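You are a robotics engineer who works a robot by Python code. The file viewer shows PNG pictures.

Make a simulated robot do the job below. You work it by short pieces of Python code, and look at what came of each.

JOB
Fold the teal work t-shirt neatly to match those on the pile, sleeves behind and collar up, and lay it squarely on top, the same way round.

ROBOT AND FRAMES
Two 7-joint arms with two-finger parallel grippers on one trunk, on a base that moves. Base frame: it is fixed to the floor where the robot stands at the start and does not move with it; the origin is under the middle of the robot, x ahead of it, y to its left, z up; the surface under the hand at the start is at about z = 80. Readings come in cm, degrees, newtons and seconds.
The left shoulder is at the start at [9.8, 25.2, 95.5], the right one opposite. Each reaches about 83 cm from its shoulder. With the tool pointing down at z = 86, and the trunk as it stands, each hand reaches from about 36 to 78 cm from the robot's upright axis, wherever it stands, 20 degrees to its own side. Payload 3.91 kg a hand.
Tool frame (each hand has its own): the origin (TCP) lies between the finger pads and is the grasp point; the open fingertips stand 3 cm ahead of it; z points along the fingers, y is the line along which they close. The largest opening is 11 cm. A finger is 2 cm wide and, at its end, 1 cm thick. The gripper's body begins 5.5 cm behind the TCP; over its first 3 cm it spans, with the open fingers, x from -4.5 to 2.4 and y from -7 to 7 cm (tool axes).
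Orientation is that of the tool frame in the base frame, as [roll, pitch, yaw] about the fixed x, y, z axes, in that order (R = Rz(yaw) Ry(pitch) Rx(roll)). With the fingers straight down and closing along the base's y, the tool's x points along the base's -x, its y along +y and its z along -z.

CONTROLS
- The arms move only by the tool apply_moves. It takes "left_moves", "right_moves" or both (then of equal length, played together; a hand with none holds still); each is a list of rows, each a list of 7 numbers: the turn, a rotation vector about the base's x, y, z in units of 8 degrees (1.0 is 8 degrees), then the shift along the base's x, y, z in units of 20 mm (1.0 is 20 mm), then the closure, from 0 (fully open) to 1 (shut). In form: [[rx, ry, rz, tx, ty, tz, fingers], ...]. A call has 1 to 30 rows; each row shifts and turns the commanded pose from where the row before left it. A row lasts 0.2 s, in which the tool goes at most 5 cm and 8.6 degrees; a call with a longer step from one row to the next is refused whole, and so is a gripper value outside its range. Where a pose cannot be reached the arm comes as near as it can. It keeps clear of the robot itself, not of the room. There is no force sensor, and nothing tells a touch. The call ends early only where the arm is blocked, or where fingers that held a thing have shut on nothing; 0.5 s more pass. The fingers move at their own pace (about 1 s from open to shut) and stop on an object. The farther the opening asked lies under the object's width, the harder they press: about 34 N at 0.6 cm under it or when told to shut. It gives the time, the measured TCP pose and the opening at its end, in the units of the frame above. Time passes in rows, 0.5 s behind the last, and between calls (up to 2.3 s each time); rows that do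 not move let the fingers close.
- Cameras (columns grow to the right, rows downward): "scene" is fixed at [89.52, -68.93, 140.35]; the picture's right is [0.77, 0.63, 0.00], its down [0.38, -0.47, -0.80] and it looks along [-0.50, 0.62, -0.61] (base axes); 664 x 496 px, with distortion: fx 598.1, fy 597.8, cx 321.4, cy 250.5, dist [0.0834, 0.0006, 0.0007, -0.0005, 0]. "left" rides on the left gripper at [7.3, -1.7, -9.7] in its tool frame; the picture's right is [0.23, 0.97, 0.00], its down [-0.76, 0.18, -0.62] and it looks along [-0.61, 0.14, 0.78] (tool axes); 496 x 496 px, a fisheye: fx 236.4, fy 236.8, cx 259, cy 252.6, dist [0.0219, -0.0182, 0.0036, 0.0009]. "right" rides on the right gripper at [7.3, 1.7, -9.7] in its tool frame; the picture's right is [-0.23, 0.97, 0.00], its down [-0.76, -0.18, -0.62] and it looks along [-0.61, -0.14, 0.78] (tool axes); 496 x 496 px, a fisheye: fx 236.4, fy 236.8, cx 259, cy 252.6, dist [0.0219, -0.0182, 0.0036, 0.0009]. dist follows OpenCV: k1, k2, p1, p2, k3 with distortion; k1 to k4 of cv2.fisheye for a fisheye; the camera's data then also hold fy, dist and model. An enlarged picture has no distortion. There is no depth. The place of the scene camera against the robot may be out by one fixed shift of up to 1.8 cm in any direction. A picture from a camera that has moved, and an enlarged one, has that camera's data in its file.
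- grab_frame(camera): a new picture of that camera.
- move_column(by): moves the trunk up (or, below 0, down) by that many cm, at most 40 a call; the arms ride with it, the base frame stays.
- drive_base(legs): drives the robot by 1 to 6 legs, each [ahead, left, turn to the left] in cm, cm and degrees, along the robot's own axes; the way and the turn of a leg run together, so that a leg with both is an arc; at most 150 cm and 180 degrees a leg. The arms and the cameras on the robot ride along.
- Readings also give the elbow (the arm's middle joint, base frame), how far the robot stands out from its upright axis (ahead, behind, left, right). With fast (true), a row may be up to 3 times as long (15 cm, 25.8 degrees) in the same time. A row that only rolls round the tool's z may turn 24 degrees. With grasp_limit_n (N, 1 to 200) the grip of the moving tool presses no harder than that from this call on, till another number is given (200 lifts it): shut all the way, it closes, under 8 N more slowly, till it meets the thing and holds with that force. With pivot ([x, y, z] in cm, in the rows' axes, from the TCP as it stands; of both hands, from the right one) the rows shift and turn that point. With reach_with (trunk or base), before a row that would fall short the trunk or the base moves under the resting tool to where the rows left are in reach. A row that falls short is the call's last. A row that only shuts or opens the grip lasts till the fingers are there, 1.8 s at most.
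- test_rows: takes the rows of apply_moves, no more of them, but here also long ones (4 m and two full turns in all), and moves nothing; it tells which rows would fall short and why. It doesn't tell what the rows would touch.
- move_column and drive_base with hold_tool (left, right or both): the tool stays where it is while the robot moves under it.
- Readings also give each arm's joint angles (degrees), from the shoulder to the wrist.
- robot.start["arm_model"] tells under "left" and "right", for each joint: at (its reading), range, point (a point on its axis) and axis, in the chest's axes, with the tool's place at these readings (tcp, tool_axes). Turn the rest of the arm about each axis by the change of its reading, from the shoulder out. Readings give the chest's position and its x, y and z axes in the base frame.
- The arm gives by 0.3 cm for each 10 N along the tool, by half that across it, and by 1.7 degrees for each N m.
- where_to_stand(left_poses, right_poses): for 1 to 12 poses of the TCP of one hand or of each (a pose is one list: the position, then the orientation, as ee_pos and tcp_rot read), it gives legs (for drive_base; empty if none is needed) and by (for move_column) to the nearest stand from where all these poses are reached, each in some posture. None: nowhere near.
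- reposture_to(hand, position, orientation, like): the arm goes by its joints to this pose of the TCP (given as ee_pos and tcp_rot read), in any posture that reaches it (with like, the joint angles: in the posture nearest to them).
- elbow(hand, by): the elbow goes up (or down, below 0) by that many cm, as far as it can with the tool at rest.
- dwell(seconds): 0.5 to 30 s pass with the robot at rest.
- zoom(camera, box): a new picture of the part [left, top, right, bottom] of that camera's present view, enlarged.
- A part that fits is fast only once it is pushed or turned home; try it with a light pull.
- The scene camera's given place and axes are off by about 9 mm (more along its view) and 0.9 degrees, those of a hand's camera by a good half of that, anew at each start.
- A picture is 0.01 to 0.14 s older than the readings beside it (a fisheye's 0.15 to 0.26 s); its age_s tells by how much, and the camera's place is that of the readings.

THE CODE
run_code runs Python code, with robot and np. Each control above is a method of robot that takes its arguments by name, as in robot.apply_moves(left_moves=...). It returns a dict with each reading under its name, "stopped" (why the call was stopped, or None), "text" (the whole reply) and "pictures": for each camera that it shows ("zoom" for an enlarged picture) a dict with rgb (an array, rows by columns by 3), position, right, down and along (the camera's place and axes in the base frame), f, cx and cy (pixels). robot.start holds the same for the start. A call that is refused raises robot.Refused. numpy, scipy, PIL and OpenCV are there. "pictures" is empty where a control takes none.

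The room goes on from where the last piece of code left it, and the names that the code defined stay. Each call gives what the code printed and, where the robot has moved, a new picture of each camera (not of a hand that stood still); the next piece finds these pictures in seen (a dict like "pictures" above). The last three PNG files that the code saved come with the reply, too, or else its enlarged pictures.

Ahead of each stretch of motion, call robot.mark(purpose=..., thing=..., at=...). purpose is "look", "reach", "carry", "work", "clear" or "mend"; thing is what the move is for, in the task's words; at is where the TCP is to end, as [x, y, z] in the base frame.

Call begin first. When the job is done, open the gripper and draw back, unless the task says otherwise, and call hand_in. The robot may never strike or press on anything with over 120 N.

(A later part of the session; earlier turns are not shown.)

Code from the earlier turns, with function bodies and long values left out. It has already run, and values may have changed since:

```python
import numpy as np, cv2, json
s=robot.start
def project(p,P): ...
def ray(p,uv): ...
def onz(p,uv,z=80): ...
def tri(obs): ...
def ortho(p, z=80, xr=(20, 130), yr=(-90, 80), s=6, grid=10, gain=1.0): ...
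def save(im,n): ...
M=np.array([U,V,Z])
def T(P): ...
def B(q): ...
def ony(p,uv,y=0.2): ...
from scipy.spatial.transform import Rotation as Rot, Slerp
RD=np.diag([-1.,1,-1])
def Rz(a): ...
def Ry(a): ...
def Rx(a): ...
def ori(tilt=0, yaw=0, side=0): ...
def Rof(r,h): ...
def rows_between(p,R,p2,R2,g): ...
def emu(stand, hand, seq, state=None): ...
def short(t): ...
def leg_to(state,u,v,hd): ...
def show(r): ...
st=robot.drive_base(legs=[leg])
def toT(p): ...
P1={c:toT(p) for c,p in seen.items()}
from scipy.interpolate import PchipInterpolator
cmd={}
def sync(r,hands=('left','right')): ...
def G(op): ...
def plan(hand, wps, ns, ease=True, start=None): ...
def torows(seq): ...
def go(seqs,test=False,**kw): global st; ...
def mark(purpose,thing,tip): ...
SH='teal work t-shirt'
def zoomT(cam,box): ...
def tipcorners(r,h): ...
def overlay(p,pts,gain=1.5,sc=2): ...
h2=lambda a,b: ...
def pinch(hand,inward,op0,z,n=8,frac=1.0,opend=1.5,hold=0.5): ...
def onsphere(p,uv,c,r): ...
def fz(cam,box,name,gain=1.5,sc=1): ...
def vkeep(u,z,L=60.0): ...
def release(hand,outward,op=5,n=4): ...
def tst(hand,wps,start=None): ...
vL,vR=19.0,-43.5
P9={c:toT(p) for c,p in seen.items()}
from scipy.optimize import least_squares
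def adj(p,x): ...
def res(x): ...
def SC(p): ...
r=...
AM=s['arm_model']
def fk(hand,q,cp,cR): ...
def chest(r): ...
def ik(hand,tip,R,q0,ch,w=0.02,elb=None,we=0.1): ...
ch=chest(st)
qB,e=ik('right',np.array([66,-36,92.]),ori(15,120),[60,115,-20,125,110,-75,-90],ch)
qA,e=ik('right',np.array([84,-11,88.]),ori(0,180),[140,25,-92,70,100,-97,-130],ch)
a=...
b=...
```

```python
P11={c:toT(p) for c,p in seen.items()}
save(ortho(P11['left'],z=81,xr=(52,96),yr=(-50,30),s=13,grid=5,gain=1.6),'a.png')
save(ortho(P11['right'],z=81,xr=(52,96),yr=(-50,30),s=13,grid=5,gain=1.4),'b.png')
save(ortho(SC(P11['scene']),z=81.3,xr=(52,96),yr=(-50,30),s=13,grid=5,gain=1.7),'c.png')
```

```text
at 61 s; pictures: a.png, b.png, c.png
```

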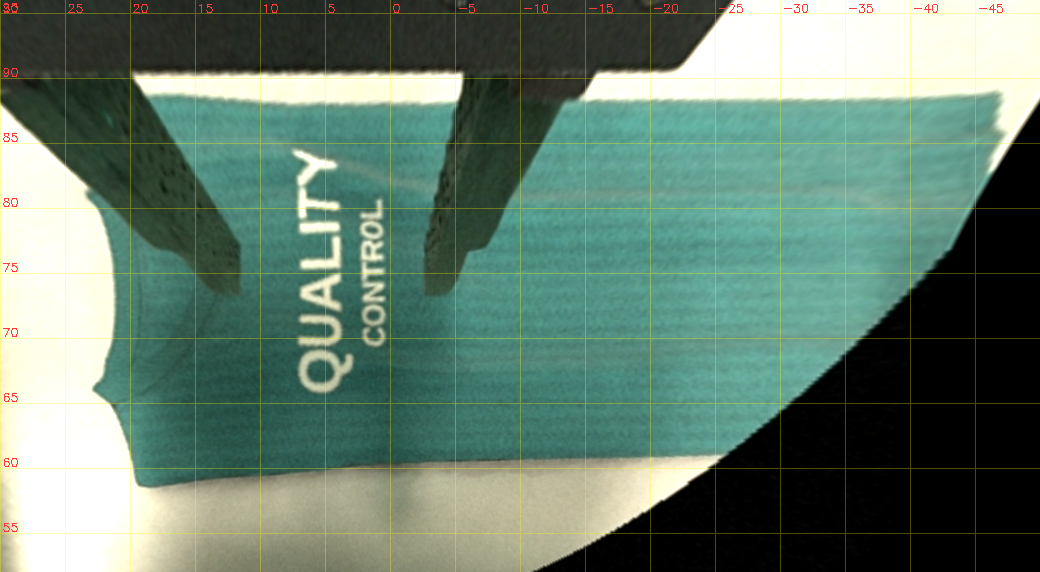

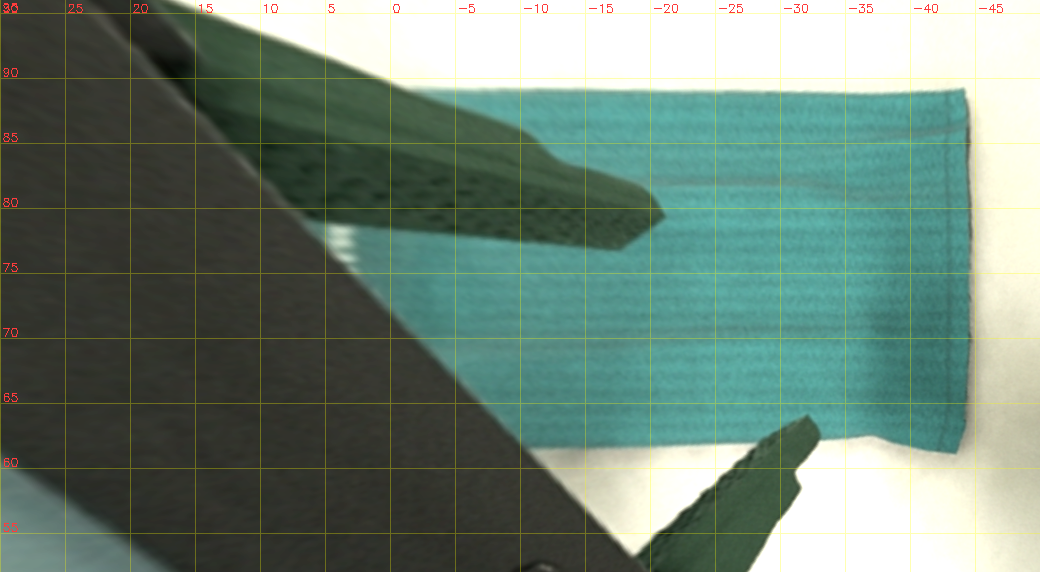

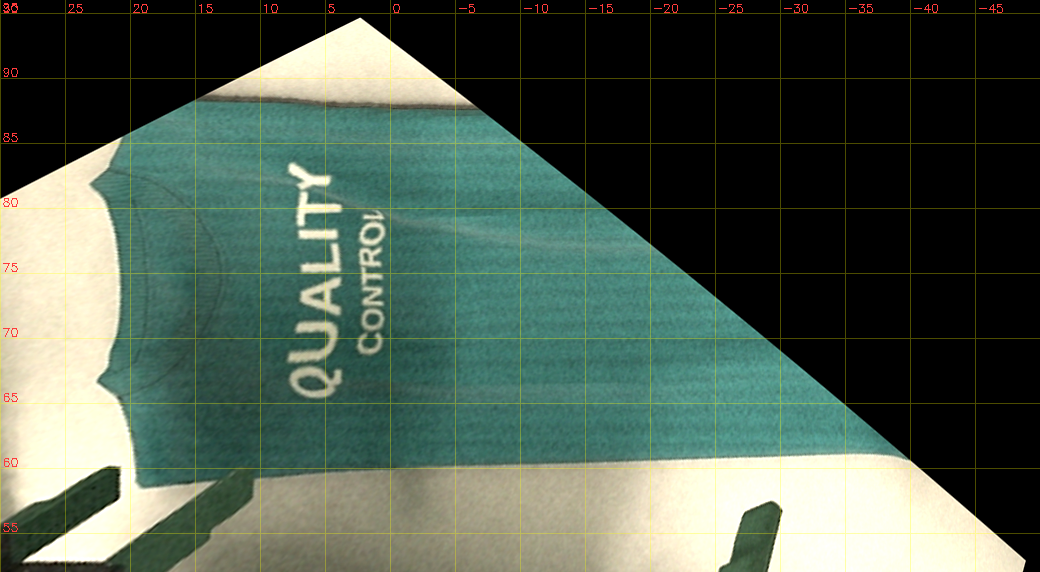

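```python
ch=chest(st); qB=np.array(st['right_joint angles'])
for tipA,RA in (((84.8,-11.7,92.),ori(0,180)),((84.8,-11.7,92.),ori(10,180)),((80,-20,95.),ori(15,160))):
    qA,e=ik('right',np.array(tipA),RA,[140,25,-92,70,100,-97,-130],ch); print(qA,e)
    for t in np.linspace(0,1,11):
        tip,R,pts=fk('right',qB+(qA-qB)*t,*ch)
        d=np.array(tipA)-cmd['right'][0]; off=np.linalg.norm(np.cross(tip-cmd['right'][0],d))/np.linalg.norm(d)
        print(round(t,1),tip,R[:,2],'elb',pts[3],'wr',pts[5],round(off,1))
```

```text
[ 147.35   26.33  -88.69   74.64  104.33 -103.87 -128.96] 9.868021573207475e-05
0.0 [ 67.06 -35.01  96.93] [ 0.31 -0.   -0.95] elb [ 38.08 -52.78 105.98] wr [ 60.29 -34.96 117.86] 0.1
0.1 [ 67.5  -38.47  95.13] [ 0.3   0.12 -0.95] elb [ 36.85 -54.03 101.5 ] wr [ 60.9  -41.16 115.94] 3.4
0.2 [ 68.64 -39.93  92.43] [ 0.28  0.26 -0.92] elb [ 37.43 -54.49  96.91] wr [ 62.41 -45.67 112.73] 6.6
0.3 [ 70.66 -39.2   89.57] [ 0.25  0.39 -0.89] elb [ 39.72 -54.11  92.87] wr [ 65.23 -47.83 109.06] 9.3
0.4 [ 73.35 -36.41  87.24] [ 0.18  0.5  -0.85] elb [ 43.43 -52.9   89.96] wr [ 69.28 -47.36 105.87] 10.9
0.5 [ 76.23 -32.03  85.87] [ 0.1   0.56 -0.82] elb [ 48.04 -50.92  88.63] wr [ 73.99 -44.32 103.98] 11.1
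0.6 [ 78.81 -26.75  85.56] [ 0.01  0.56 -0.83] elb [ 52.95 -48.23  89.11] wr [ 78.55 -39.13 103.74] 10.0
0.7 [ 80.82 -21.38  86.11] [-0.06  0.5  -0.86] elb [ 57.51 -44.96  91.39] wr [ 82.18 -32.46 105.06] 8.0
0.8 [ 82.29 -16.71  87.32] [-0.1   0.38 -0.92] elb [ 61.12 -41.22  95.24] wr [ 84.42 -25.15 107.52] 5.6
0.9 [ 83.52 -13.37  89.17] [-0.08  0.21 -0.97] elb [ 63.34 -37.17 100.25] wr [ 85.2  -18.   110.61] 3.1
1.0 [ 84.8 -11.7  92. ] [-0. -0. -1.] elb [ 63.9  -32.92 105.91] wr [ 84.79 -11.7  114.  ] 0.0
[ 148.2    30.95  -88.41   86.02   98.13  -97.43 -123.52] 0.0003333343238675131
0.0 [ 67.06 -35.01  96.93] [ 0.31 -0.   -0.95] elb [ 38.08 -52.78 105.98] wr [ 60.29 -34.96 117.86] 0.1
0.1 [ 67.54 -38.14  95.19] [ 0.31  0.11 -0.94] elb [ 36.82 -53.99 101.77] wr [ 60.65 -40.47 115.95] 3.2
0.2 [ 68.7  -39.38  92.7 ] [ 0.31  0.23 -0.92] elb [ 37.26 -54.48  97.43] wr [ 61.9  -44.37 113.02] 6.1
0.3 [ 70.7  -38.59  90.12] [ 0.29  0.34 -0.89] elb [ 39.35 -54.22  93.59] wr [ 64.34 -46.14 109.78] 8.6
0.4 [ 73.32 -35.89  88.05] [ 0.25  0.44 -0.86] elb [ 42.79 -53.21  90.8 ] wr [ 67.87 -45.53 107.05] 10.0
0.5 [ 76.13 -31.68  86.86] [ 0.19  0.5  -0.85] elb [ 47.14 -51.5   89.48] wr [ 71.97 -42.61 105.49] 10.1
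0.6 [ 78.67 -26.59  86.61] [ 0.12  0.51 -0.85] elb [ 51.82 -49.14  89.87] wr [ 75.92 -37.72 105.38] 9.0
0.7 [ 80.68 -21.35  87.12] [ 0.07  0.46 -0.89] elb [ 56.22 -46.24  91.98] wr [ 79.02 -31.45 106.6 ] 7.0
0.8 [ 82.17 -16.74  88.16] [ 0.06  0.35 -0.93] elb [ 59.78 -42.91  95.63] wr [ 80.85 -24.54 108.69] 4.8
0.9 [ 83.44 -13.38  89.69] [ 0.09  0.2  -0.98] elb [ 62.06 -39.25 100.46] wr [ 81.4  -17.72 111.16] 2.6
1.0 [ 84.8 -11.7  92. ] [ 0.17 -0.   -0.98] elb [ 62.76 -35.4  105.99] wr [ 80.97 -11.7  113.66] 0.0
[ 152.44   47.46  -85.97  101.94   98.4   -99.47 -103.87] 0.0007229660039771058
0.0 [ 67.06 -35.01  96.93] [ 0.31 -0.   -0.95] elb [ 38.08 -52.78 105.98] wr [ 60.29 -34.96 117.86] 0.1
0.1 [ 67.04 -37.67  95.68] [ 0.32  0.07 -0.95] elb [ 36.65 -53.8  102.73] wr [ 60.09 -39.19 116.49] 2.3
0.2 [ 67.59 -38.86  93.92] [ 0.32  0.15 -0.94] elb [ 36.61 -54.37  99.3 ] wr [ 60.58 -42.25 114.5 ] 4.5
0.3 [ 68.81 -38.52  92.11] [ 0.31  0.24 -0.92] elb [ 37.92 -54.46  96.2 ] wr [ 61.97 -43.81 112.34] 6.2
0.4 [ 70.59 -36.8   90.67] [ 0.29  0.31 -0.9 ] elb [ 40.39 -54.06  93.85] wr [ 64.18 -43.72 110.55] 7.3
0.5 [ 72.66 -33.98  89.88] [ 0.26  0.36 -0.89] elb [ 43.68 -53.19  92.62] wr [ 66.92 -41.98 109.55] 7.6
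0.6 [ 74.68 -30.49  89.8 ] [ 0.23  0.38 -0.9 ] elb [ 47.37 -51.88  92.74] wr [ 69.7  -38.8  109.55] 6.9
0.7 [ 76.44 -26.85  90.37] [ 0.2   0.35 -0.92] elb [ 50.99 -50.18  94.29] wr [ 72.05 -34.52 110.52] 5.6
0.8 [ 77.85 -23.57  91.44] [ 0.19  0.27 -0.94] elb [ 54.07 -48.17  97.18] wr [ 73.63 -29.6  112.17] 4.0
0.9 [ 79.   -21.16  92.95] [ 0.21  0.16 -0.96] elb [ 56.2  -45.89 101.17] wr [ 74.34 -24.59 114.17] 2.2
1.0 [ 80. -20.  95.] [ 0.26 -0.   -0.97] elb [ 57.07 -43.43 105.95] wr [ 74.3  -20.   116.24] 0.0
at 61 s; pictures: none, as the robot has not moved
```

```python
tipA=np.array([78,-22,95.5]); RA=ori(16,155)
qA,e=ik('right',tipA,RA,[150,55,-82,108,100,-99,-98],ch); print(qA,e)
pp=[fk('right',qB+(qA-qB)*t,*ch) for t in np.linspace(0,1,21)]
mn=dict(tipz=min(p[0][2] for p in pp),elbz=min(p[2][3][2] for p in pp),elbv=min(p[2][3][1] for p in pp),wrv=min(p[2][5][1] for p in pp)); print(mn)
if mn['elbz']>92.5 and mn['tipz']>90:
    mark('reach',SH,(84.8,-11.7,80.5))
    st=robot.reposture_to(hand='right',position=[float(a) for a in B(tipA-3*RA[:,2])],orientation=[float(a) for a in Rot.from_matrix(M.T@RA).as_euler('xyz',degrees=True)],like=[float(a) for a in qA])
    show(st); print(st['text'][:300]); sync(st,('right',))
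```

```text
[ 151.72   52.03  -82.66  106.62   98.31 -101.55  -98.54] 5.5338668901363245e-05
{'tipz': np.float64(90.50651806534448), 'elbz': np.float64(93.20776389969204), 'elbv': np.float64(-54.48212346400308), 'wrv': np.float64(-43.30126127466439)}
stopped None t 66.1
left tip [68.16  3.02 93.94] z [-0.  0. -1.] y [-0.  1.  0.] open 6.93 elbow [ 64.26  32.72 108.39] [149.9, 10.4, -79.4, 94.6, 113.1, -102.0, 88.0]
right tip [ 77.99 -21.94  95.56] z [ 0.28 -0.   -0.96] y [-0.41 -0.91 -0.12] open 7.02 elbow [ 56.09 -45.16 103.9 ] [147.6, 51.5, -77.1, 106.8, 96.4, -104.4, -98.0]
base [24.34  4.05] 0.7 out [58.0, 32.0, 34.0, 57.0] chest [32.43  3.94 96.79]
time: 66.1
left_ee_pos: [67.08, -12.51, 96.94]
left_tcp_rot: [179.9, -0.1, 167.0]
left_opening: 6.93
left_joint angles: [149.9, 10.4, -79.4, 94.6, 113.1, -102.0, 88.0]
left_elbow: [70.0, 17.3, 108.39]
right_ee_pos: [70.17, -38.85, 98.44]
right_tcp_rot: [-173.0, -14.7, -39.0]
right_opening: 7.02
righ
at 66 s; pictures: scene, right
```

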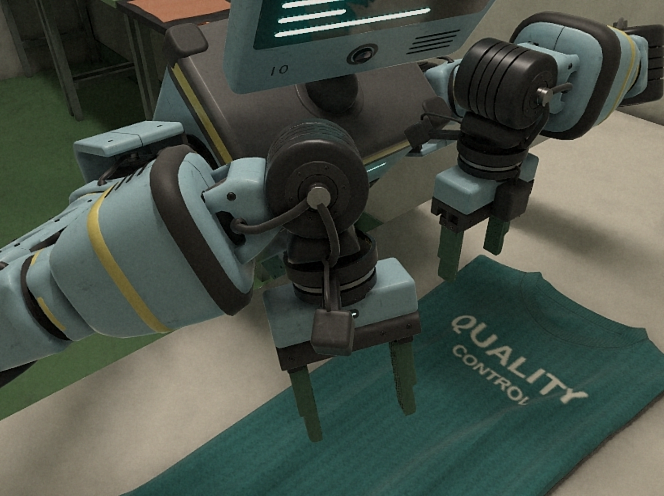

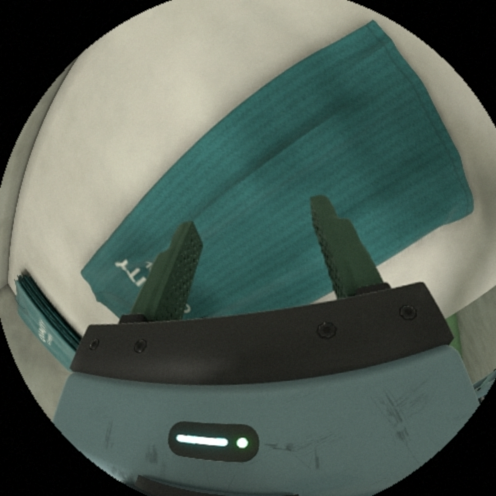

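```python
def pair(c,psi,t,d=10.2,ll=0,lr=0,dz=(0,0)):
    F=Rz(psi); c=np.array(c,float)
    return {'left':(c+d*F[:,1]+[0,0,dz[0]],F@Ry(-t)@Rx(ll)@Rz(-90)@RD),'right':(c-d*F[:,1]+[0,0,dz[1]],F@Ry(-t)@Rx(lr)@Rz(90)@RD)}
def chest_at(stand,x,z,bow):
    F=Rz(stand[2]); return np.array([stand[0],stand[1],0])+F@np.array([x,0,z]),F@Ry(bow)
def emu2(steps):
    cp0,cR0=chest(st); seqs={h:[cmd[h]] for h in cmd}
    for (cp,cR),pr in steps:
        A=cR0@cR.T
        for h in seqs: seqs[h].append((cp0+A@(pr[h][0]-cp),A@pr[h][1],cmd[h][2]))
    return robot.test_rows(**{h+'_moves':torows(q) for h,q in seqs.items()})['text']
s1=(24.34,4.05,0.7); c0=chest(st)
for (x,z,bow) in ((1,124,5),(4,118,15)):
  c1=chest_at(s1,x,z,bow); cm=chest_at(s1,(x+8.1)/2,(z+96.8)/2,(bow+38)/2); s2=(27,41,9); c2=chest_at(s2,x,z,bow)
  steps=[(c0,pair((74.2,-11.7,85),90,0)),(c0,pair((74.2,-11.7,80.4),90,0)),(cm,pair((74.2,-11.7,80.4+(z-96.8)/2),90,0)),(c1,pair((74.2,-11.7,80.4+z-96.8),90,0)),
   (c1,pair((75,-11.7,115),85,0)),(c1,pair((79,-4,119),45,20)),(c1,pair((86,4,121),0,50)),
   (c2,pair((98,62.3,120),4,70,ll=11,lr=11)),(c2,pair((104,62.8,118),4,80,ll=11,lr=15)),(c2,pair((90,61.8,103),4,65,ll=11,lr=11)),(c2,pair((75,60.8,88),4,55,ll=8,lr=8))]
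  print((x,z,bow),emu2(steps))
```

```text
(1, 124, 5) left hand would fall short: row 1, 2, 3, 4, 5 (row 1: the arm would meet the robot's body; short by 2.2 cm and 0.0 degrees; another posture of the arm reaches the last pose; with reach_with the robot looks for a place from which the rows are in reach)
(4, 118, 15) left hand would fall short: row 1, 2, 3, 4, 5 (row 1: the arm would meet the robot's body; short by 2.2 cm and 0.0 degrees; another posture of the arm reaches the last pose; with reach_with the robot looks for a place from which the rows are in reach)
at 66 s; pictures: scene
```

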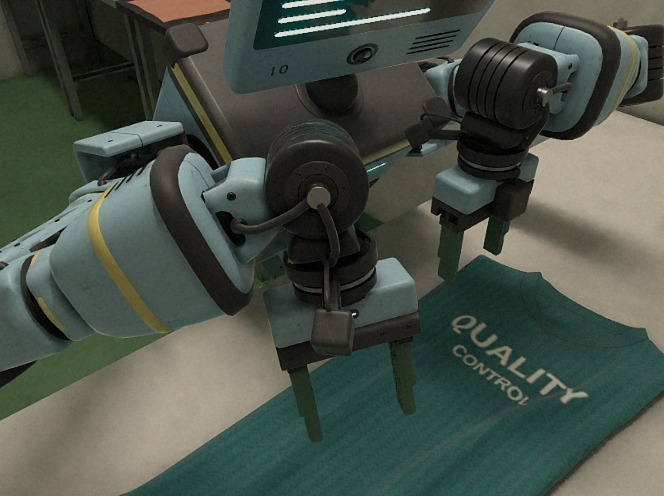

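```python
for stand in (s1,(24.34,0,0.7),(24.34,4.05,-8),(20,4.05,0.7),(23,2,-6),(22,0,-8)):
    c=chest_at(stand,8.09,96.79,38.16); cm=chest_at(stand,6,107,27); c1=chest_at(stand,4,118,15); c1b=chest_at(stand,1,124,5)
    steps=[(c,pair((74.2,-11.7,85),90,0)),(c,pair((74.2,-11.7,80.4),90,0)),(cm,pair((74.2,-11.7,91),90,0)),(c1,pair((74.2,-11.7,102),90,0)),(c1b,pair((74.2,-11.7,108),90,0)),(c1b,pair((75,-11.7,115),85,0))]
    print(stand,emu2(steps)[:330])
print(ik('left',np.array([64,-11.7,80.4]),ori(),st['left_joint angles'],c0))
```

```text
(24.34, 4.05, 0.7) left hand would fall short: row 1, 2, 3, 4, 5, 6 (row 1: the arm would meet the robot's body; short by 2.6 cm and 0.0 degrees; another posture of the arm reaches the last pose; with reach_with the robot looks for a place from which the rows are in reach)
(24.34, 0, 0.7) every row is in reach
(24.34, 4.05, -8) every row is in reach
(20, 4.05, 0.7) left hand would fall short: row 1, 2, 3, 4, 5, 6 (row 1: the arm would meet the robot's body; short by 3.0 cm and 0.0 degrees; another posture of the arm reaches the last pose; with reach_with the robot looks for a place from which the rows are in reach)
(23, 2, -6) every row is in reach
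(22, 0, -8) left hand would fall short: row 5, 6 (row 5: the arm would meet the other arm; short by 0.9 cm and 1.0 degrees; another posture of the arm reaches the last pose; with reach_with the robot looks for a place from which the rows are in reach)
right hand would fall short: row 5, 6 (row 5: the arm would meet the other arm; short by 1
(array([140.66, -13.03, -89.6 ,  84.76, 102.37, -88.7 ,  96.9 ]), np.float64(0.0002950281241217545))
at 66 s; pictures: scene
```

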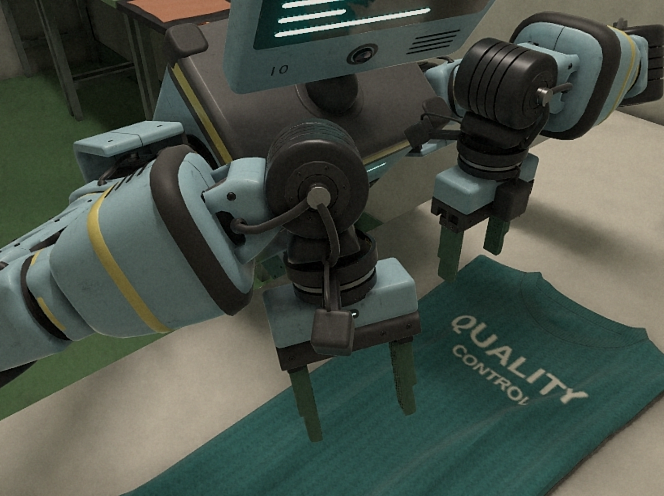

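```python
mark('reach',SH,(64,-11.7,80.5))
st=robot.drive_base(legs=[leg_to(st,24.3,-0.3,-2)]); show(st); sync(st)
pr=pair((74.3,-11.7,86),90,0)
go({'left':plan('left',[(pr['left'][0],pr['left'][1],G(7))],[9]),'right':plan('right',[(pr['right'][0]+[.3,0,0],pr['right'][1],G(7))],[9])})
```

```text
stopped None t 67.5
left tip [68.01 -3.39 93.95] z [ 0.  0. -1.] y [0.04 1.   0.  ] open 6.93 elbow [ 65.52  26.44 108.4 ] [149.9, 10.5, -79.4, 94.7, 113.1, -102.0, 88.1]
right tip [ 76.71 -28.88  95.48] z [ 0.28 -0.01 -0.96] y [-0.45 -0.89 -0.12] open 7.02 elbow [ 53.76 -51.05 103.81] [147.5, 51.7, -77.0, 106.8, 96.3, -104.3, -98.1]
base [24.18 -0.83] -1.8 out [58.0, 32.0, 34.0, 57.0] chest [32.39 -0.85 96.81]
left_moves 9 max step cm 1.73 deg 0.36
right_moves 9 max step cm 3.09 deg 4.58
stopped None t 69.7
left tip [ 64.11 -11.73  85.95] z [-0.    0.01 -1.  ] y [-0.    1.    0.01] open 6.93 elbow [ 66.13  18.9  105.58] [145.8, -2.4, -85.2, 93.7, 107.8, -93.0, 99.3]
right tip [ 84.75 -11.7   86.  ] z [ 0. -0. -1.] y [ 0. -1.  0.] open 7.02 elbow [ 65.01 -34.45 101.31] [138.1, 17.8, -83.3, 73.2, 96.2, -101.9, -125.2]
base [24.18 -0.86] -1.8 out [71.0, 32.0, 31.0, 40.0] chest [32.45 -0.85 96.59]
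left resid [ 0.01 -0.03 -0.05] [0.3 0.  0.1]
right resid [-0.05  0.    0.  ] [-0.  -0.1  0. ]
at 70 s; pictures: scene, right, left
```

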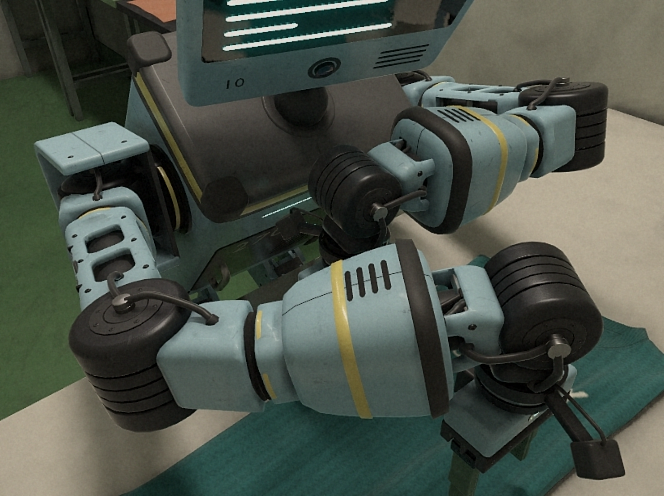

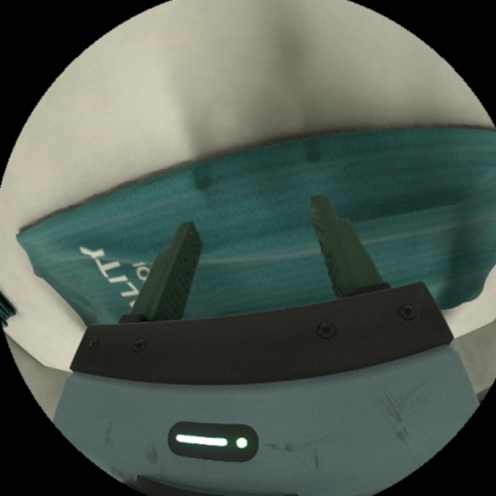

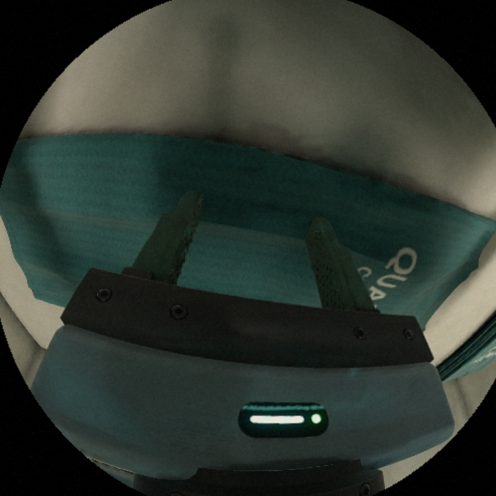

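```python
P12={c:toT(p) for c,p in seen.items()}
save(ortho(P12['left'],z=81.2,xr=(54,94),yr=(-50,30),s=13,grid=5,gain=2.0),'a.png')
save(ortho(P12['right'],z=81.2,xr=(54,94),yr=(-50,30),s=13,grid=5,gain=1.4),'b.png')
```

```text
at 70 s; pictures: a.png, b.png
```

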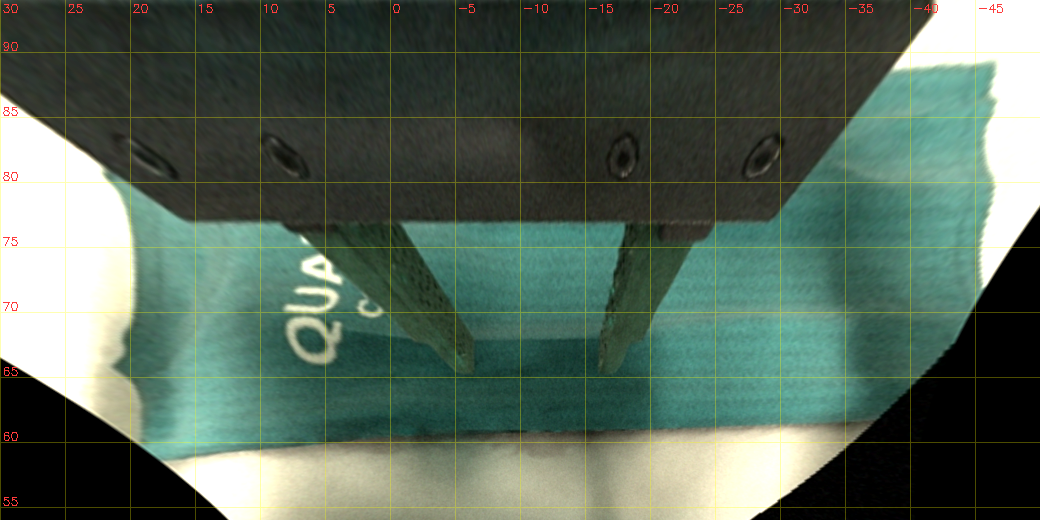

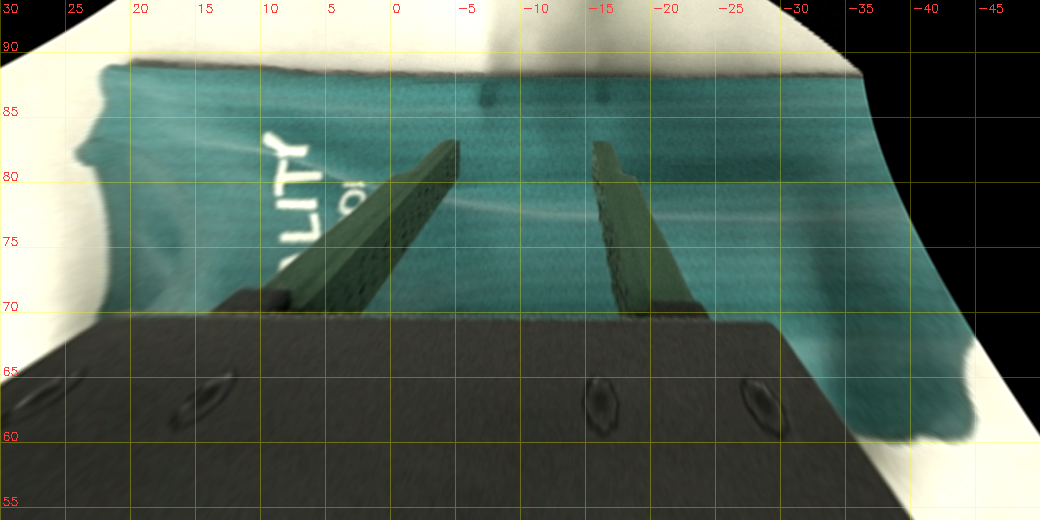

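```python
RL,RR=cmd['left'][1],cmd['right'][1]
go({'left':plan('left',[((64.1,-11.7,82.4),RL,G(7)),((64.1,-11.7,80.3),RL,G(7))],[3,4]),
    'right':plan('right',[((84.8,-11.7,82.2),RR,G(7)),((84.8,-11.7,80.0),RR,G(7))],[3,4])})
```

```text
left_moves 7 max step cm 1.44 deg 0.0
right_moves 7 max step cm 1.52 deg 0.0
stopped None t 71.3
left tip [ 64.15 -11.71  80.63] z [ 0.  0. -1.] y [-0.  1.  0.] open 6.93 elbow [ 66.95  18.98 102.8 ] [140.5, -2.2, -89.7, 96.7, 102.3, -88.5, 100.8]
right tip [ 84.79 -11.67  80.24] z [ 0.  0. -1.] y [ 0. -1. -0.] open 6.73 elbow [ 65.1  -35.27  98.6 ] [132.8, 19.2, -85.9, 76.5, 92.9, -96.3, -124.3]
base [24.18 -0.86] -1.8 out [71.0, 32.0, 31.0, 40.0] chest [32.32 -0.85 96.93]
left resid [ 0.05 -0.01  0.33] [ 0.1 -0.1  0.1]
right resid [-0.01  0.03  0.24] [ 0.1 -0.2  0. ]
at 71 s; pictures: scene, right, left
```

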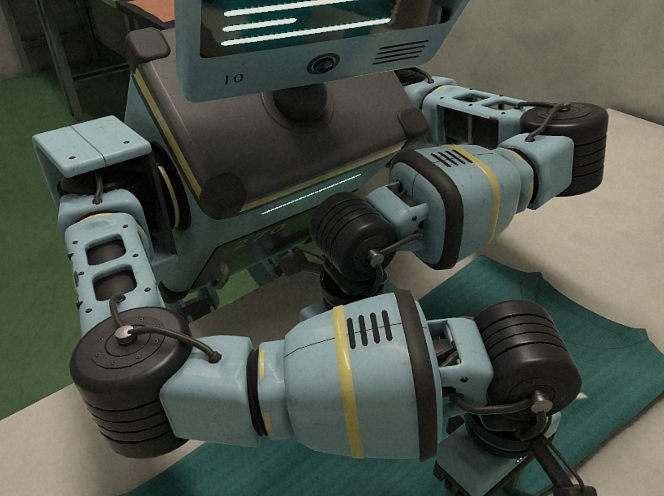

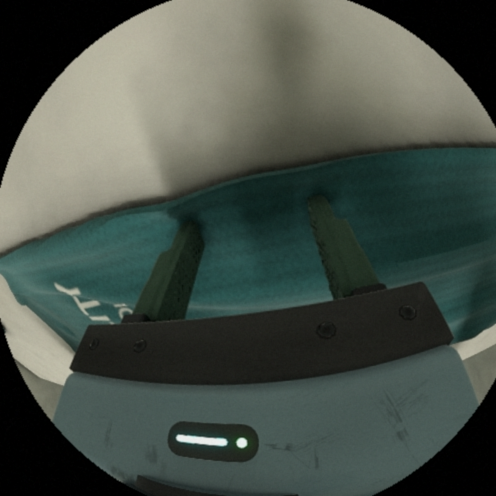

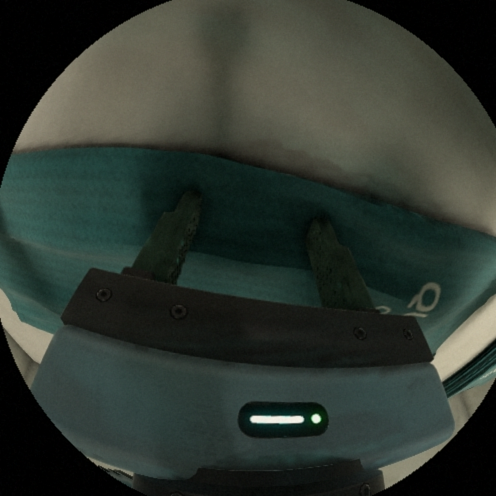

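```python
mark('work',SH,(64.1,-11.7,80.5))
go({'left':pinch('left',(0,0,0),6.8,80.35,n=11,opend=1.9),'right':pinch('right',(0,0,0),6.8,80.0,n=11,opend=1.9)})
fz('right',[160,120,340,300],'a.png',1.9,1.5);fz('left',[170,120,350,300],'b.png',2.6,1.5);
```

```text
left_moves 14 max step cm 0.05 deg 0.0
right_moves 14 max step cm 0.0 deg 0.0
stopped None t 77.2
left tip [ 64.07 -11.7   80.66] z [ 0.01 -0.   -1.  ] y [ 0.  1. -0.] open 0.78 elbow [ 67.02  19.08 102.79] [140.4, -2.1, -89.5, 97.1, 102.0, -88.5, 100.9]
right tip [ 84.79 -11.69  80.32] z [ 0. -0. -1.] y [ 0. -1.  0.] open 0.67 elbow [ 65.15 -35.14  98.49] [132.7, 19.1, -85.6, 76.3, 92.8, -96.8, -124.4]
base [24.18 -0.86] -1.8 out [71.0, 32.0, 31.0, 40.0] chest [32.3  -0.85 96.92]
left resid [-0.03 -0.    0.31] [-0.1 -0.3 -0. ]
right resid [-0.01  0.01  0.32] [-0.1 -0.1  0.1]
at 78 s; pictures: scene, right, left, a.png, b.png
```

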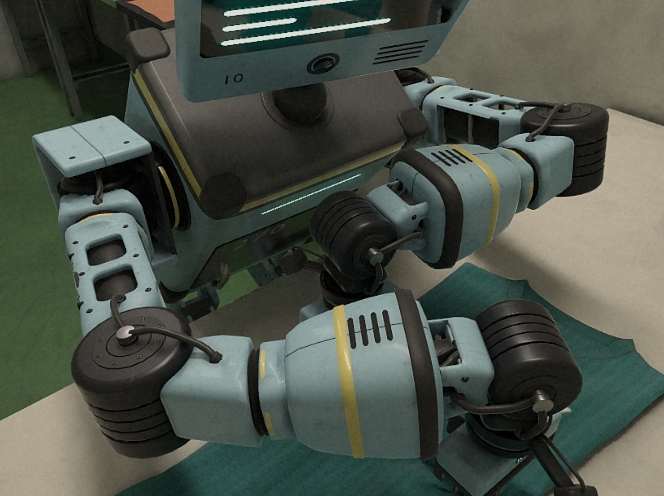

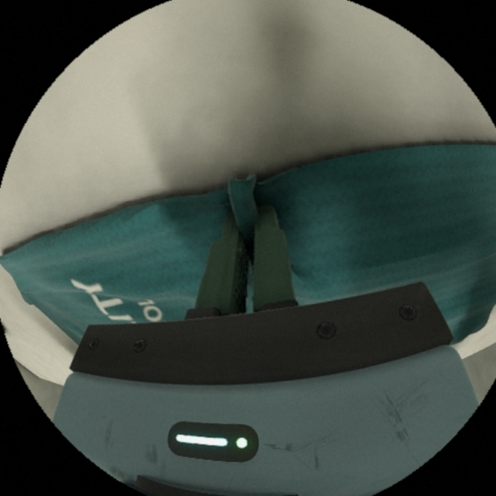

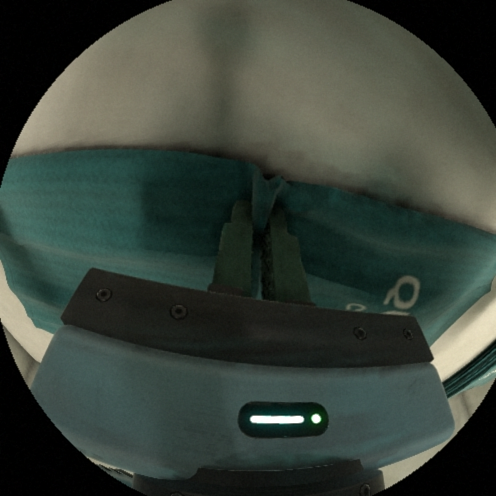

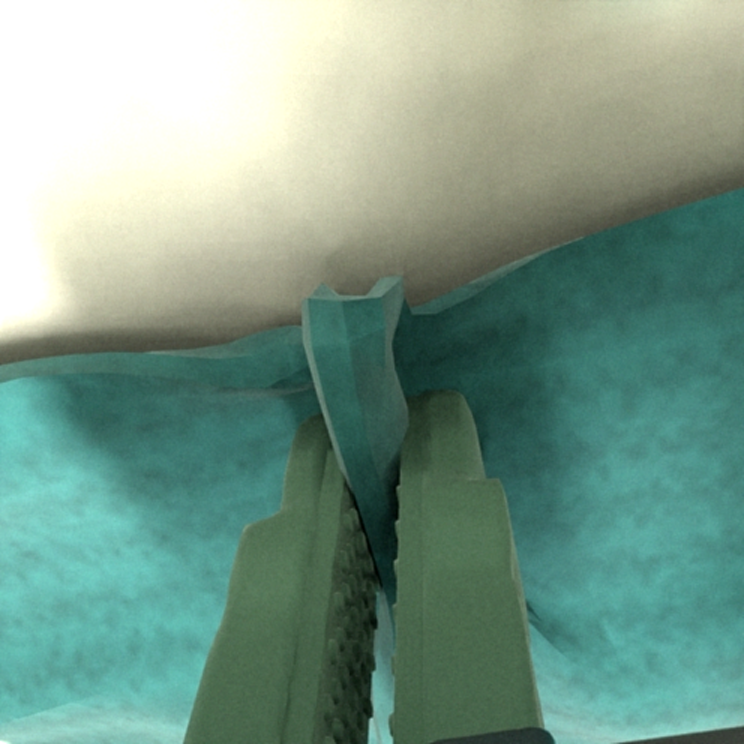

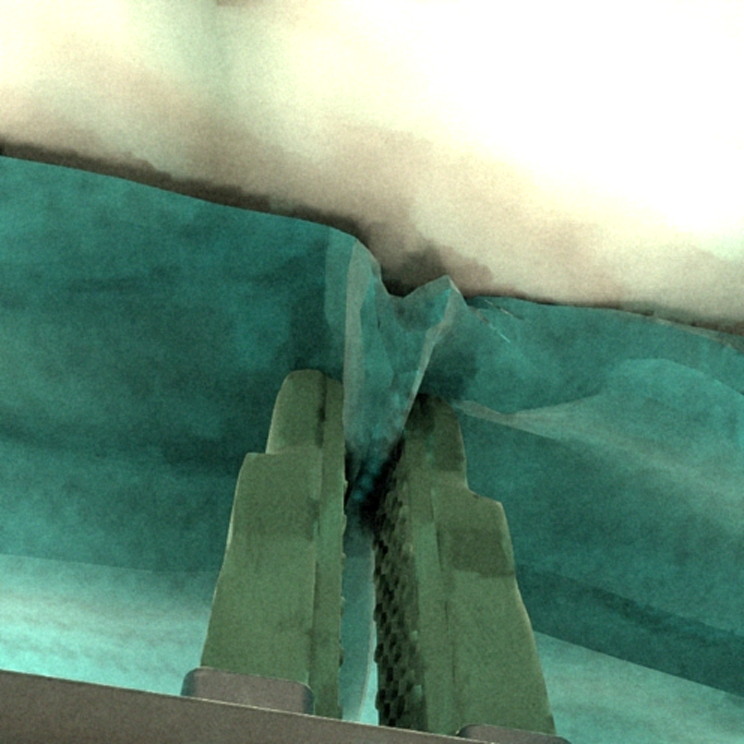

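```python
mark('work',SH,(63.9,-11.7,112))
r=go({'left':plan('left',[((63.95,-11.7,89.4),RL,1)],[8]),'right':plan('right',[((84.95,-11.7,89.05),RR,1)],[8])})
if r and min(r['left_opening'],r['right_opening'])>0.5:
    st=robot.move_column(by=23); show(st); print(st['chest axes'],st['trunk travel left (down, up)']); sync(st)
```

```text
left_moves 8 max step cm 1.51 deg 0.0
right_moves 8 max step cm 1.51 deg 0.0
stopped None t 80.2
left tip [ 63.98 -11.66  89.41] z [ 0. -0. -1.] y [ 0.  1. -0.] open 0.75 elbow [ 65.54  18.85 107.4 ] [148.5, -2.5, -82.5, 91.7, 110.5, -95.6, 98.2]
right tip [ 84.89 -11.69  89.06] z [ 0. -0. -1.] y [-0. -1.  0.] open 0.67 elbow [ 64.82 -33.69 103.09] [141.0, 16.4, -82.9, 69.9, 98.0, -104.3, -126.7]
base [24.18 -0.85] -1.8 out [71.0, 32.0, 31.0, 39.0] chest [32.4  -0.84 96.72]
left resid [0.03 0.04 0.01] [-0.  -0.1 -0.1]
right resid [-0.06  0.01  0.01] [-0.1 -0.   0. ]
stopped None t 83.8
left tip [ 64.1  -11.72 112.25] z [-0. -0. -1.] y [ 0.  1. -0.] open 0.75 elbow [ 62.26  17.04 123.1 ] [117.7, -6.1, -68.9, 82.6, 93.8, -110.9, 92.3]
right tip [ 85.05 -11.81 111.93] z [ 0. -0. -1.] y [ 0. -1.  0.] open 0.67 elbow [ 61.6  -27.85 121.62] [114.3, 5.8, -59.6, 51.4, 71.8, -115.2, -139.7]
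base [24.19 -0.86] -1.8 out [71.0, 28.0, 31.0, 34.0] chest [ 27.4   -0.71 119.25]
[[0.8983, -0.2401, -0.368], [0.2583, 0.9661, 0.0002], [0.3555, -0.0953, 0.9298]] [-44.5, 7.0]
at 84 s; pictures: scene, right, left
```

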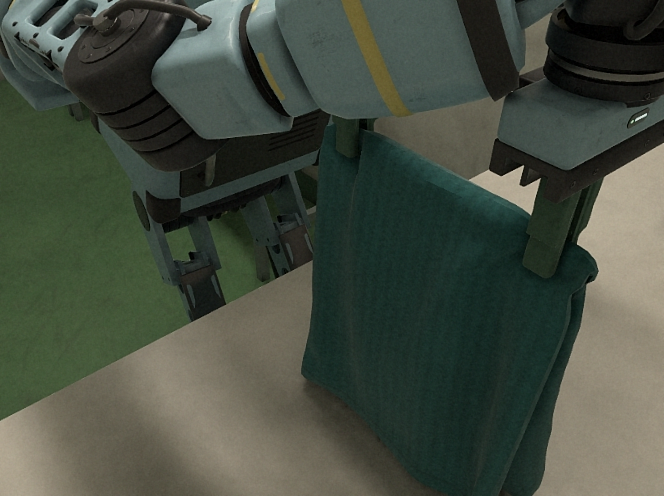

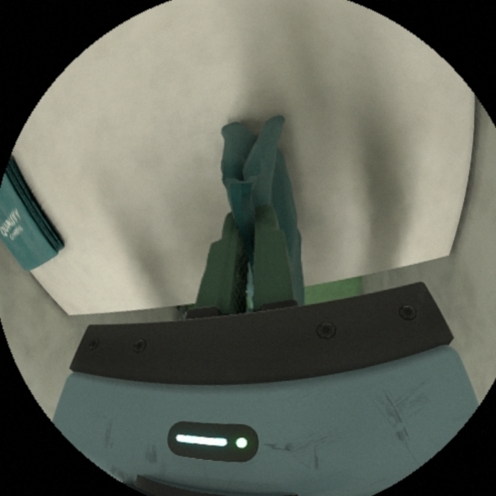

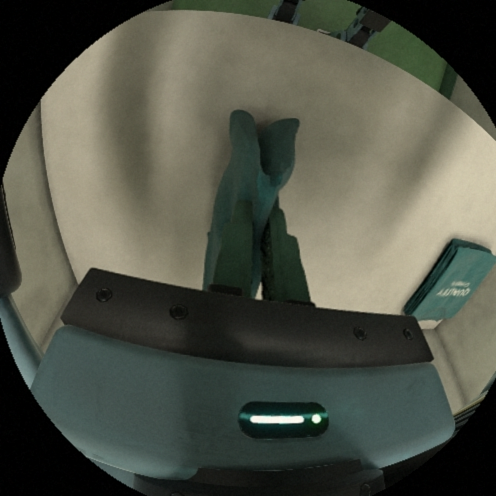

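```python
P13={c:toT(p) for c,p in seen.items()}
zq1=fz('left',[395,225,496,335],'a.png',2.0,2); zq2=fz('right',[0,150,90,280],'b.png',1.8,2); fz('scene',[280,110,620,496],'c.png',2.4,1.5);
print(zq1['position'],zq2['position'])
```

```text
[ 56.67 -13.27 125.01] [ 92.18 -13.41 124.7 ]
at 85 s; pictures: a.png, b.png, c.png
```

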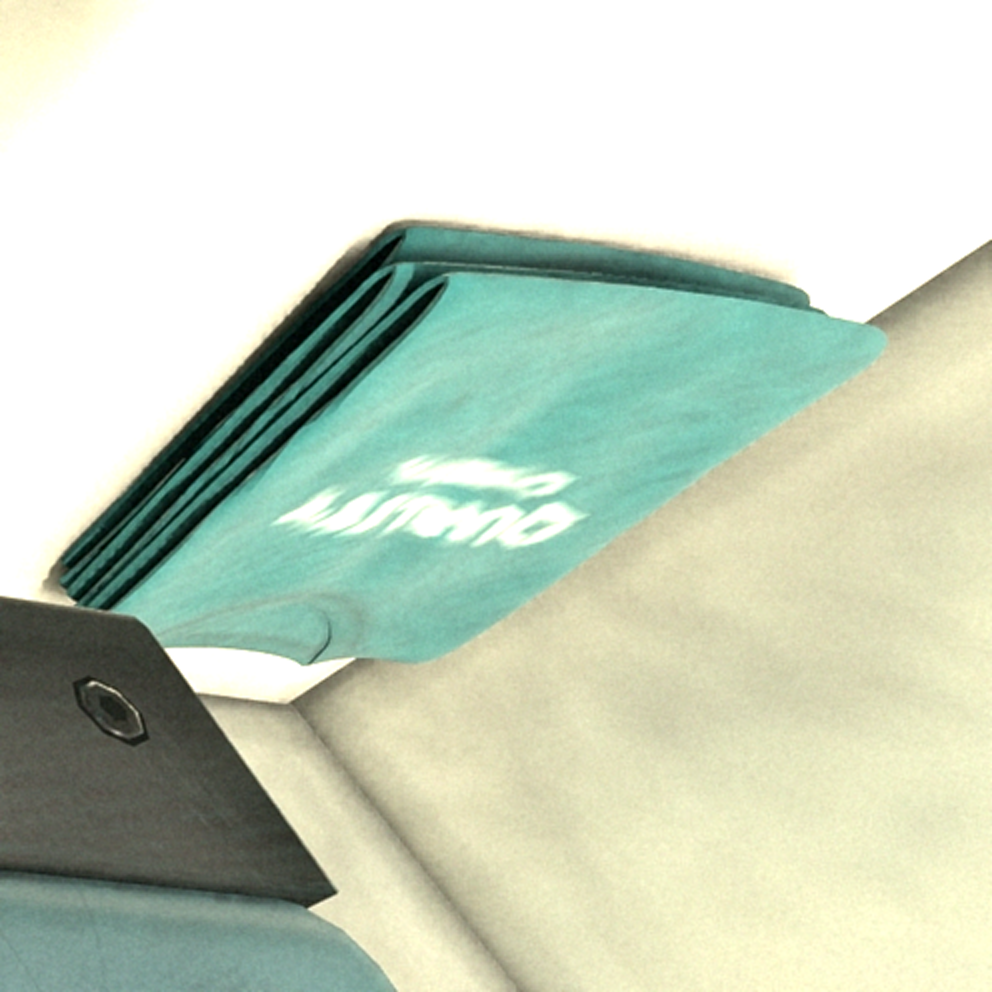

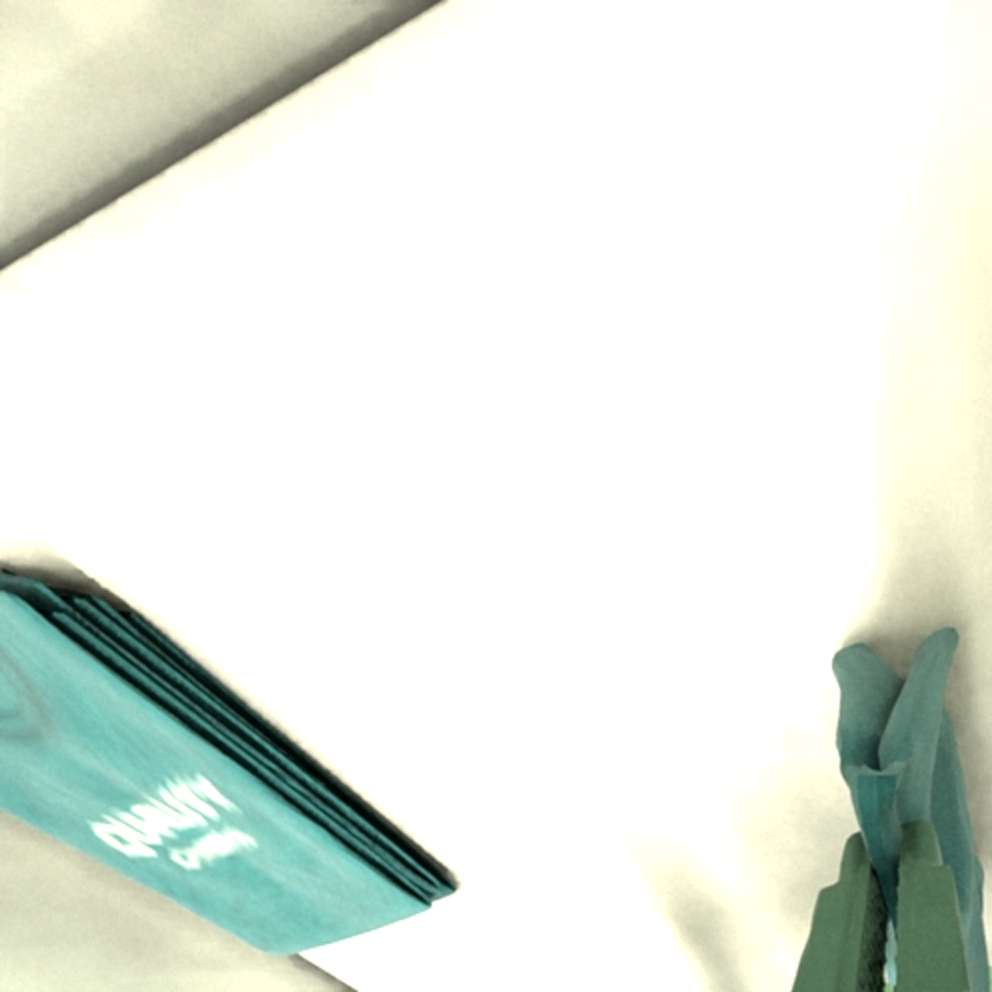

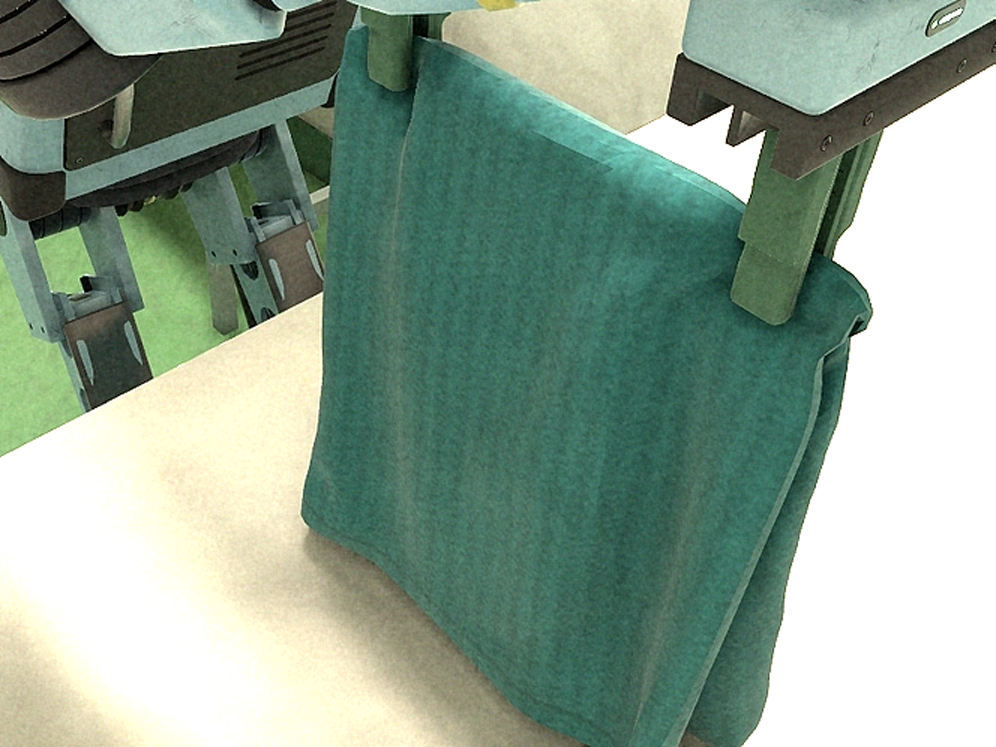

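```python
DZ=(0.17,-0.17); DD=10.35
def pairplan(wps,ns,start,ease=True):
    # wps rows: u,v,z,psi,tilt,ll,lr
    K=np.array([start]+list(wps),float); t=np.r_[0,np.cumsum(ns)].astype(float); N=int(t[-1]); q=np.arange(N+1.)
    if ease:
        a=min(3.5,N/3); w=np.minimum(1,np.minimum((q[1:]-0.5)/a+0.1,(N-q[1:]+0.5)/a+0.1)); q=np.clip(np.r_[0,np.cumsum(w)]/w.sum()*N,0,N)
    X=PchipInterpolator(t,K)(q) if len(K)>2 else K[0]+np.outer(q/N,K[1]-K[0])
    out={h:[cmd[h]] for h in cmd}
    for x in X[1:]:
        pr=pair(x[:3],x[3],x[4],DD,x[5],x[6],DZ)
        for h in out: out[h].append((pr[h][0],pr[h][1],1.0))
    return out
cur=(74.57,-11.76,112.09,90,0,0,0)
w=[(74.8,-11,115.5,80,8,0,0),(77,-5,118.5,48,28,2,2),(81,3,120,15,48,6,6),(85,9.5,120.5,-7,64,10,10)]
mark('carry',SH,(86,19.5,120.5))
if go(pairplan(w,[6,8,8,8],cur)): cur=w[-1]
```

```text
left_moves 30 max step cm 2.02 deg 5.78
right_moves 30 max step cm 0.98 deg 5.78
stopped None t 91.6
left tip [ 86.13  19.82 120.83] z [ 0.9   0.07 -0.43] y [ 0.43 -0.05  0.9 ] open 0.67 elbow [ 51.92  45.55 132.51] [147.1, 45.5, -111.8, 116.9, 48.8, -70.6, -7.2]
right tip [ 83.66  -0.62 120.44] z [ 0.9   0.07 -0.43] y [-0.43  0.05 -0.9 ] open 0.64 elbow [ 61.08 -31.78 121.62] [115.2, 13.1, -74.4, 103.9, 33.4, -93.0, -10.3]
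base [24.18 -0.86] -1.8 out [62.0, 28.0, 54.0, 36.0] chest [ 27.3   -0.67 119.32]
left resid [-0.13  0.05  0.16] [ 0.04 -0.05  0.19]
right resid [-0.08  0.16  0.11] [ 0.04 -0.05  0.19]
at 92 s; pictures: scene, right, left
```

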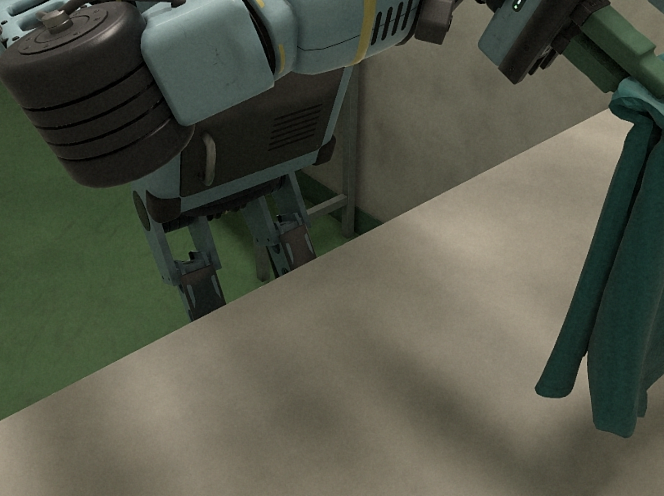

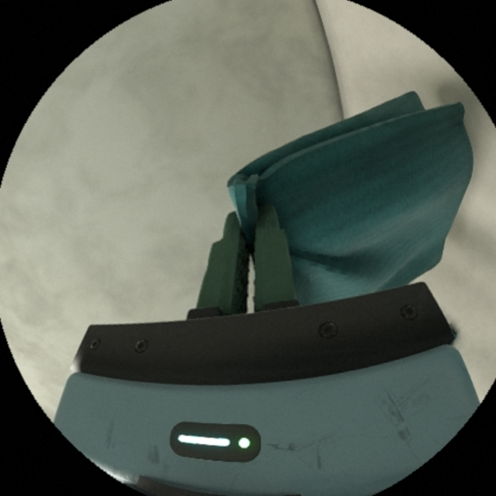

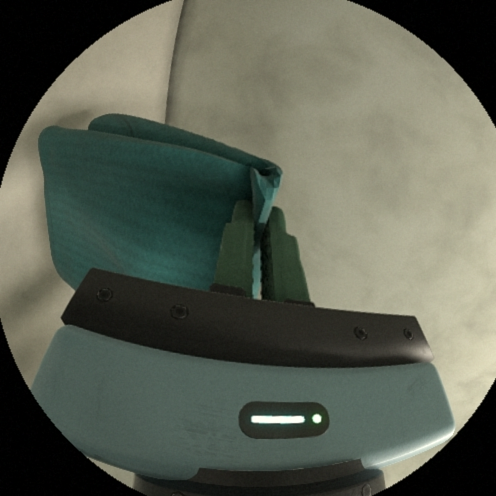

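```python
P14={c:toT(p) for c,p in seen.items()}
ch=chest(st); q=np.array(st['left_joint angles']); tip,R,pts=fk('left',q,*ch)
sh,wr,el=pts[1],pts[5],pts[3]; ax=(wr-sh)/np.linalg.norm(wr-sh)
for a in range(0,-150,-15):
    e=sh+Rot.from_rotvec(ax*a,degrees=True).apply(el-sh)
    q,err=ik('left',tip,R,q,ch,elb=e,we=0.3); print(a,fk('left',q,*ch)[2][3]-[24.18,-.86,0],q.round(0),round(err,2))
print('hem corners',tri([(P14['right'],(463,103)),(SC(P14['scene']),(537,391))]),tri([(P14['right'],(416,92)),(SC(P14['scene']),(596,431))]))
def onplane(p,uv,p0,n):
    D=ray(p,uv); t=((np.array(p0)-p['position'])@n)/(D@n); return p['position']+D*t[:,None]
nn=Rz(-1.8)[:,1]
print('torso',onplane(SC(P14['scene']),[(258,178),(262,160),(250,205),(245,235)],[24.18,-.86,0],nn)-[24.18,-.86,0])
print('torso corner',onplane(SC(P14['scene']),[(172,212),(180,200)],np.array([24.18,-.86,0])-15*nn,nn)-[24.18,-.86,0])
```

```text
0 [ 27.73  46.39 132.44] [ 147.   46. -112.  117.   49.  -71.   -7.] 0.0
-15 [ 29.88  47.21 126.17] [129.  48. -90. 117.  44. -80. -17.] 0.0
-30 [ 31.77  46.31 119.82] [112.  46. -69. 117.  38. -89. -27.] 0.0
-45 [ 33.27  43.75 113.82] [ 97.  39. -50. 117.  30. -96. -38.] 0.0
-60 [ 34.27  39.7  108.6 ] [  87.   30.  -36.  117.   21. -102.  -50.] 0.0
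-75 [ 34.7   34.44 104.49] [  80.   20.  -24.  117.   11. -106.  -63.] 0.0
-90 [ 34.54  28.32 101.79] [  76.    8.  -15.  117.   -0. -107.  -76.] 0.0
-105 [ 33.79  21.77 100.68] [  74.   -4.   -6.  117.  -11. -106.  -90.] 0.0
-120 [ 32.52  15.23 101.22] [  73.  -16.    2.  117.  -21. -102. -103.] 0.0
-135 [ 31.65  11.81 102.28] [  74.  -23.    7.  117.  -27.  -99. -110.] 0.06
hem corners (array([82.94, -3.56, 90.24]), [0.34172870670523575, 0.3417287067052561]) (array([89.4 , -4.16, 91.58]), [0.5800486980278668, 0.5800486980278734])
torso [[ 4.74 -0.15 89.04]
 [ 6.46 -0.2  93.05]
 [ 1.19 -0.04 82.05]
 [-1.83  0.06 73.94]]
torso corner [[  4.3  -15.14  88.74]
 [  8.31 -15.27  92.89]]
at 92 s; pictures: none, as the robot has not moved
```

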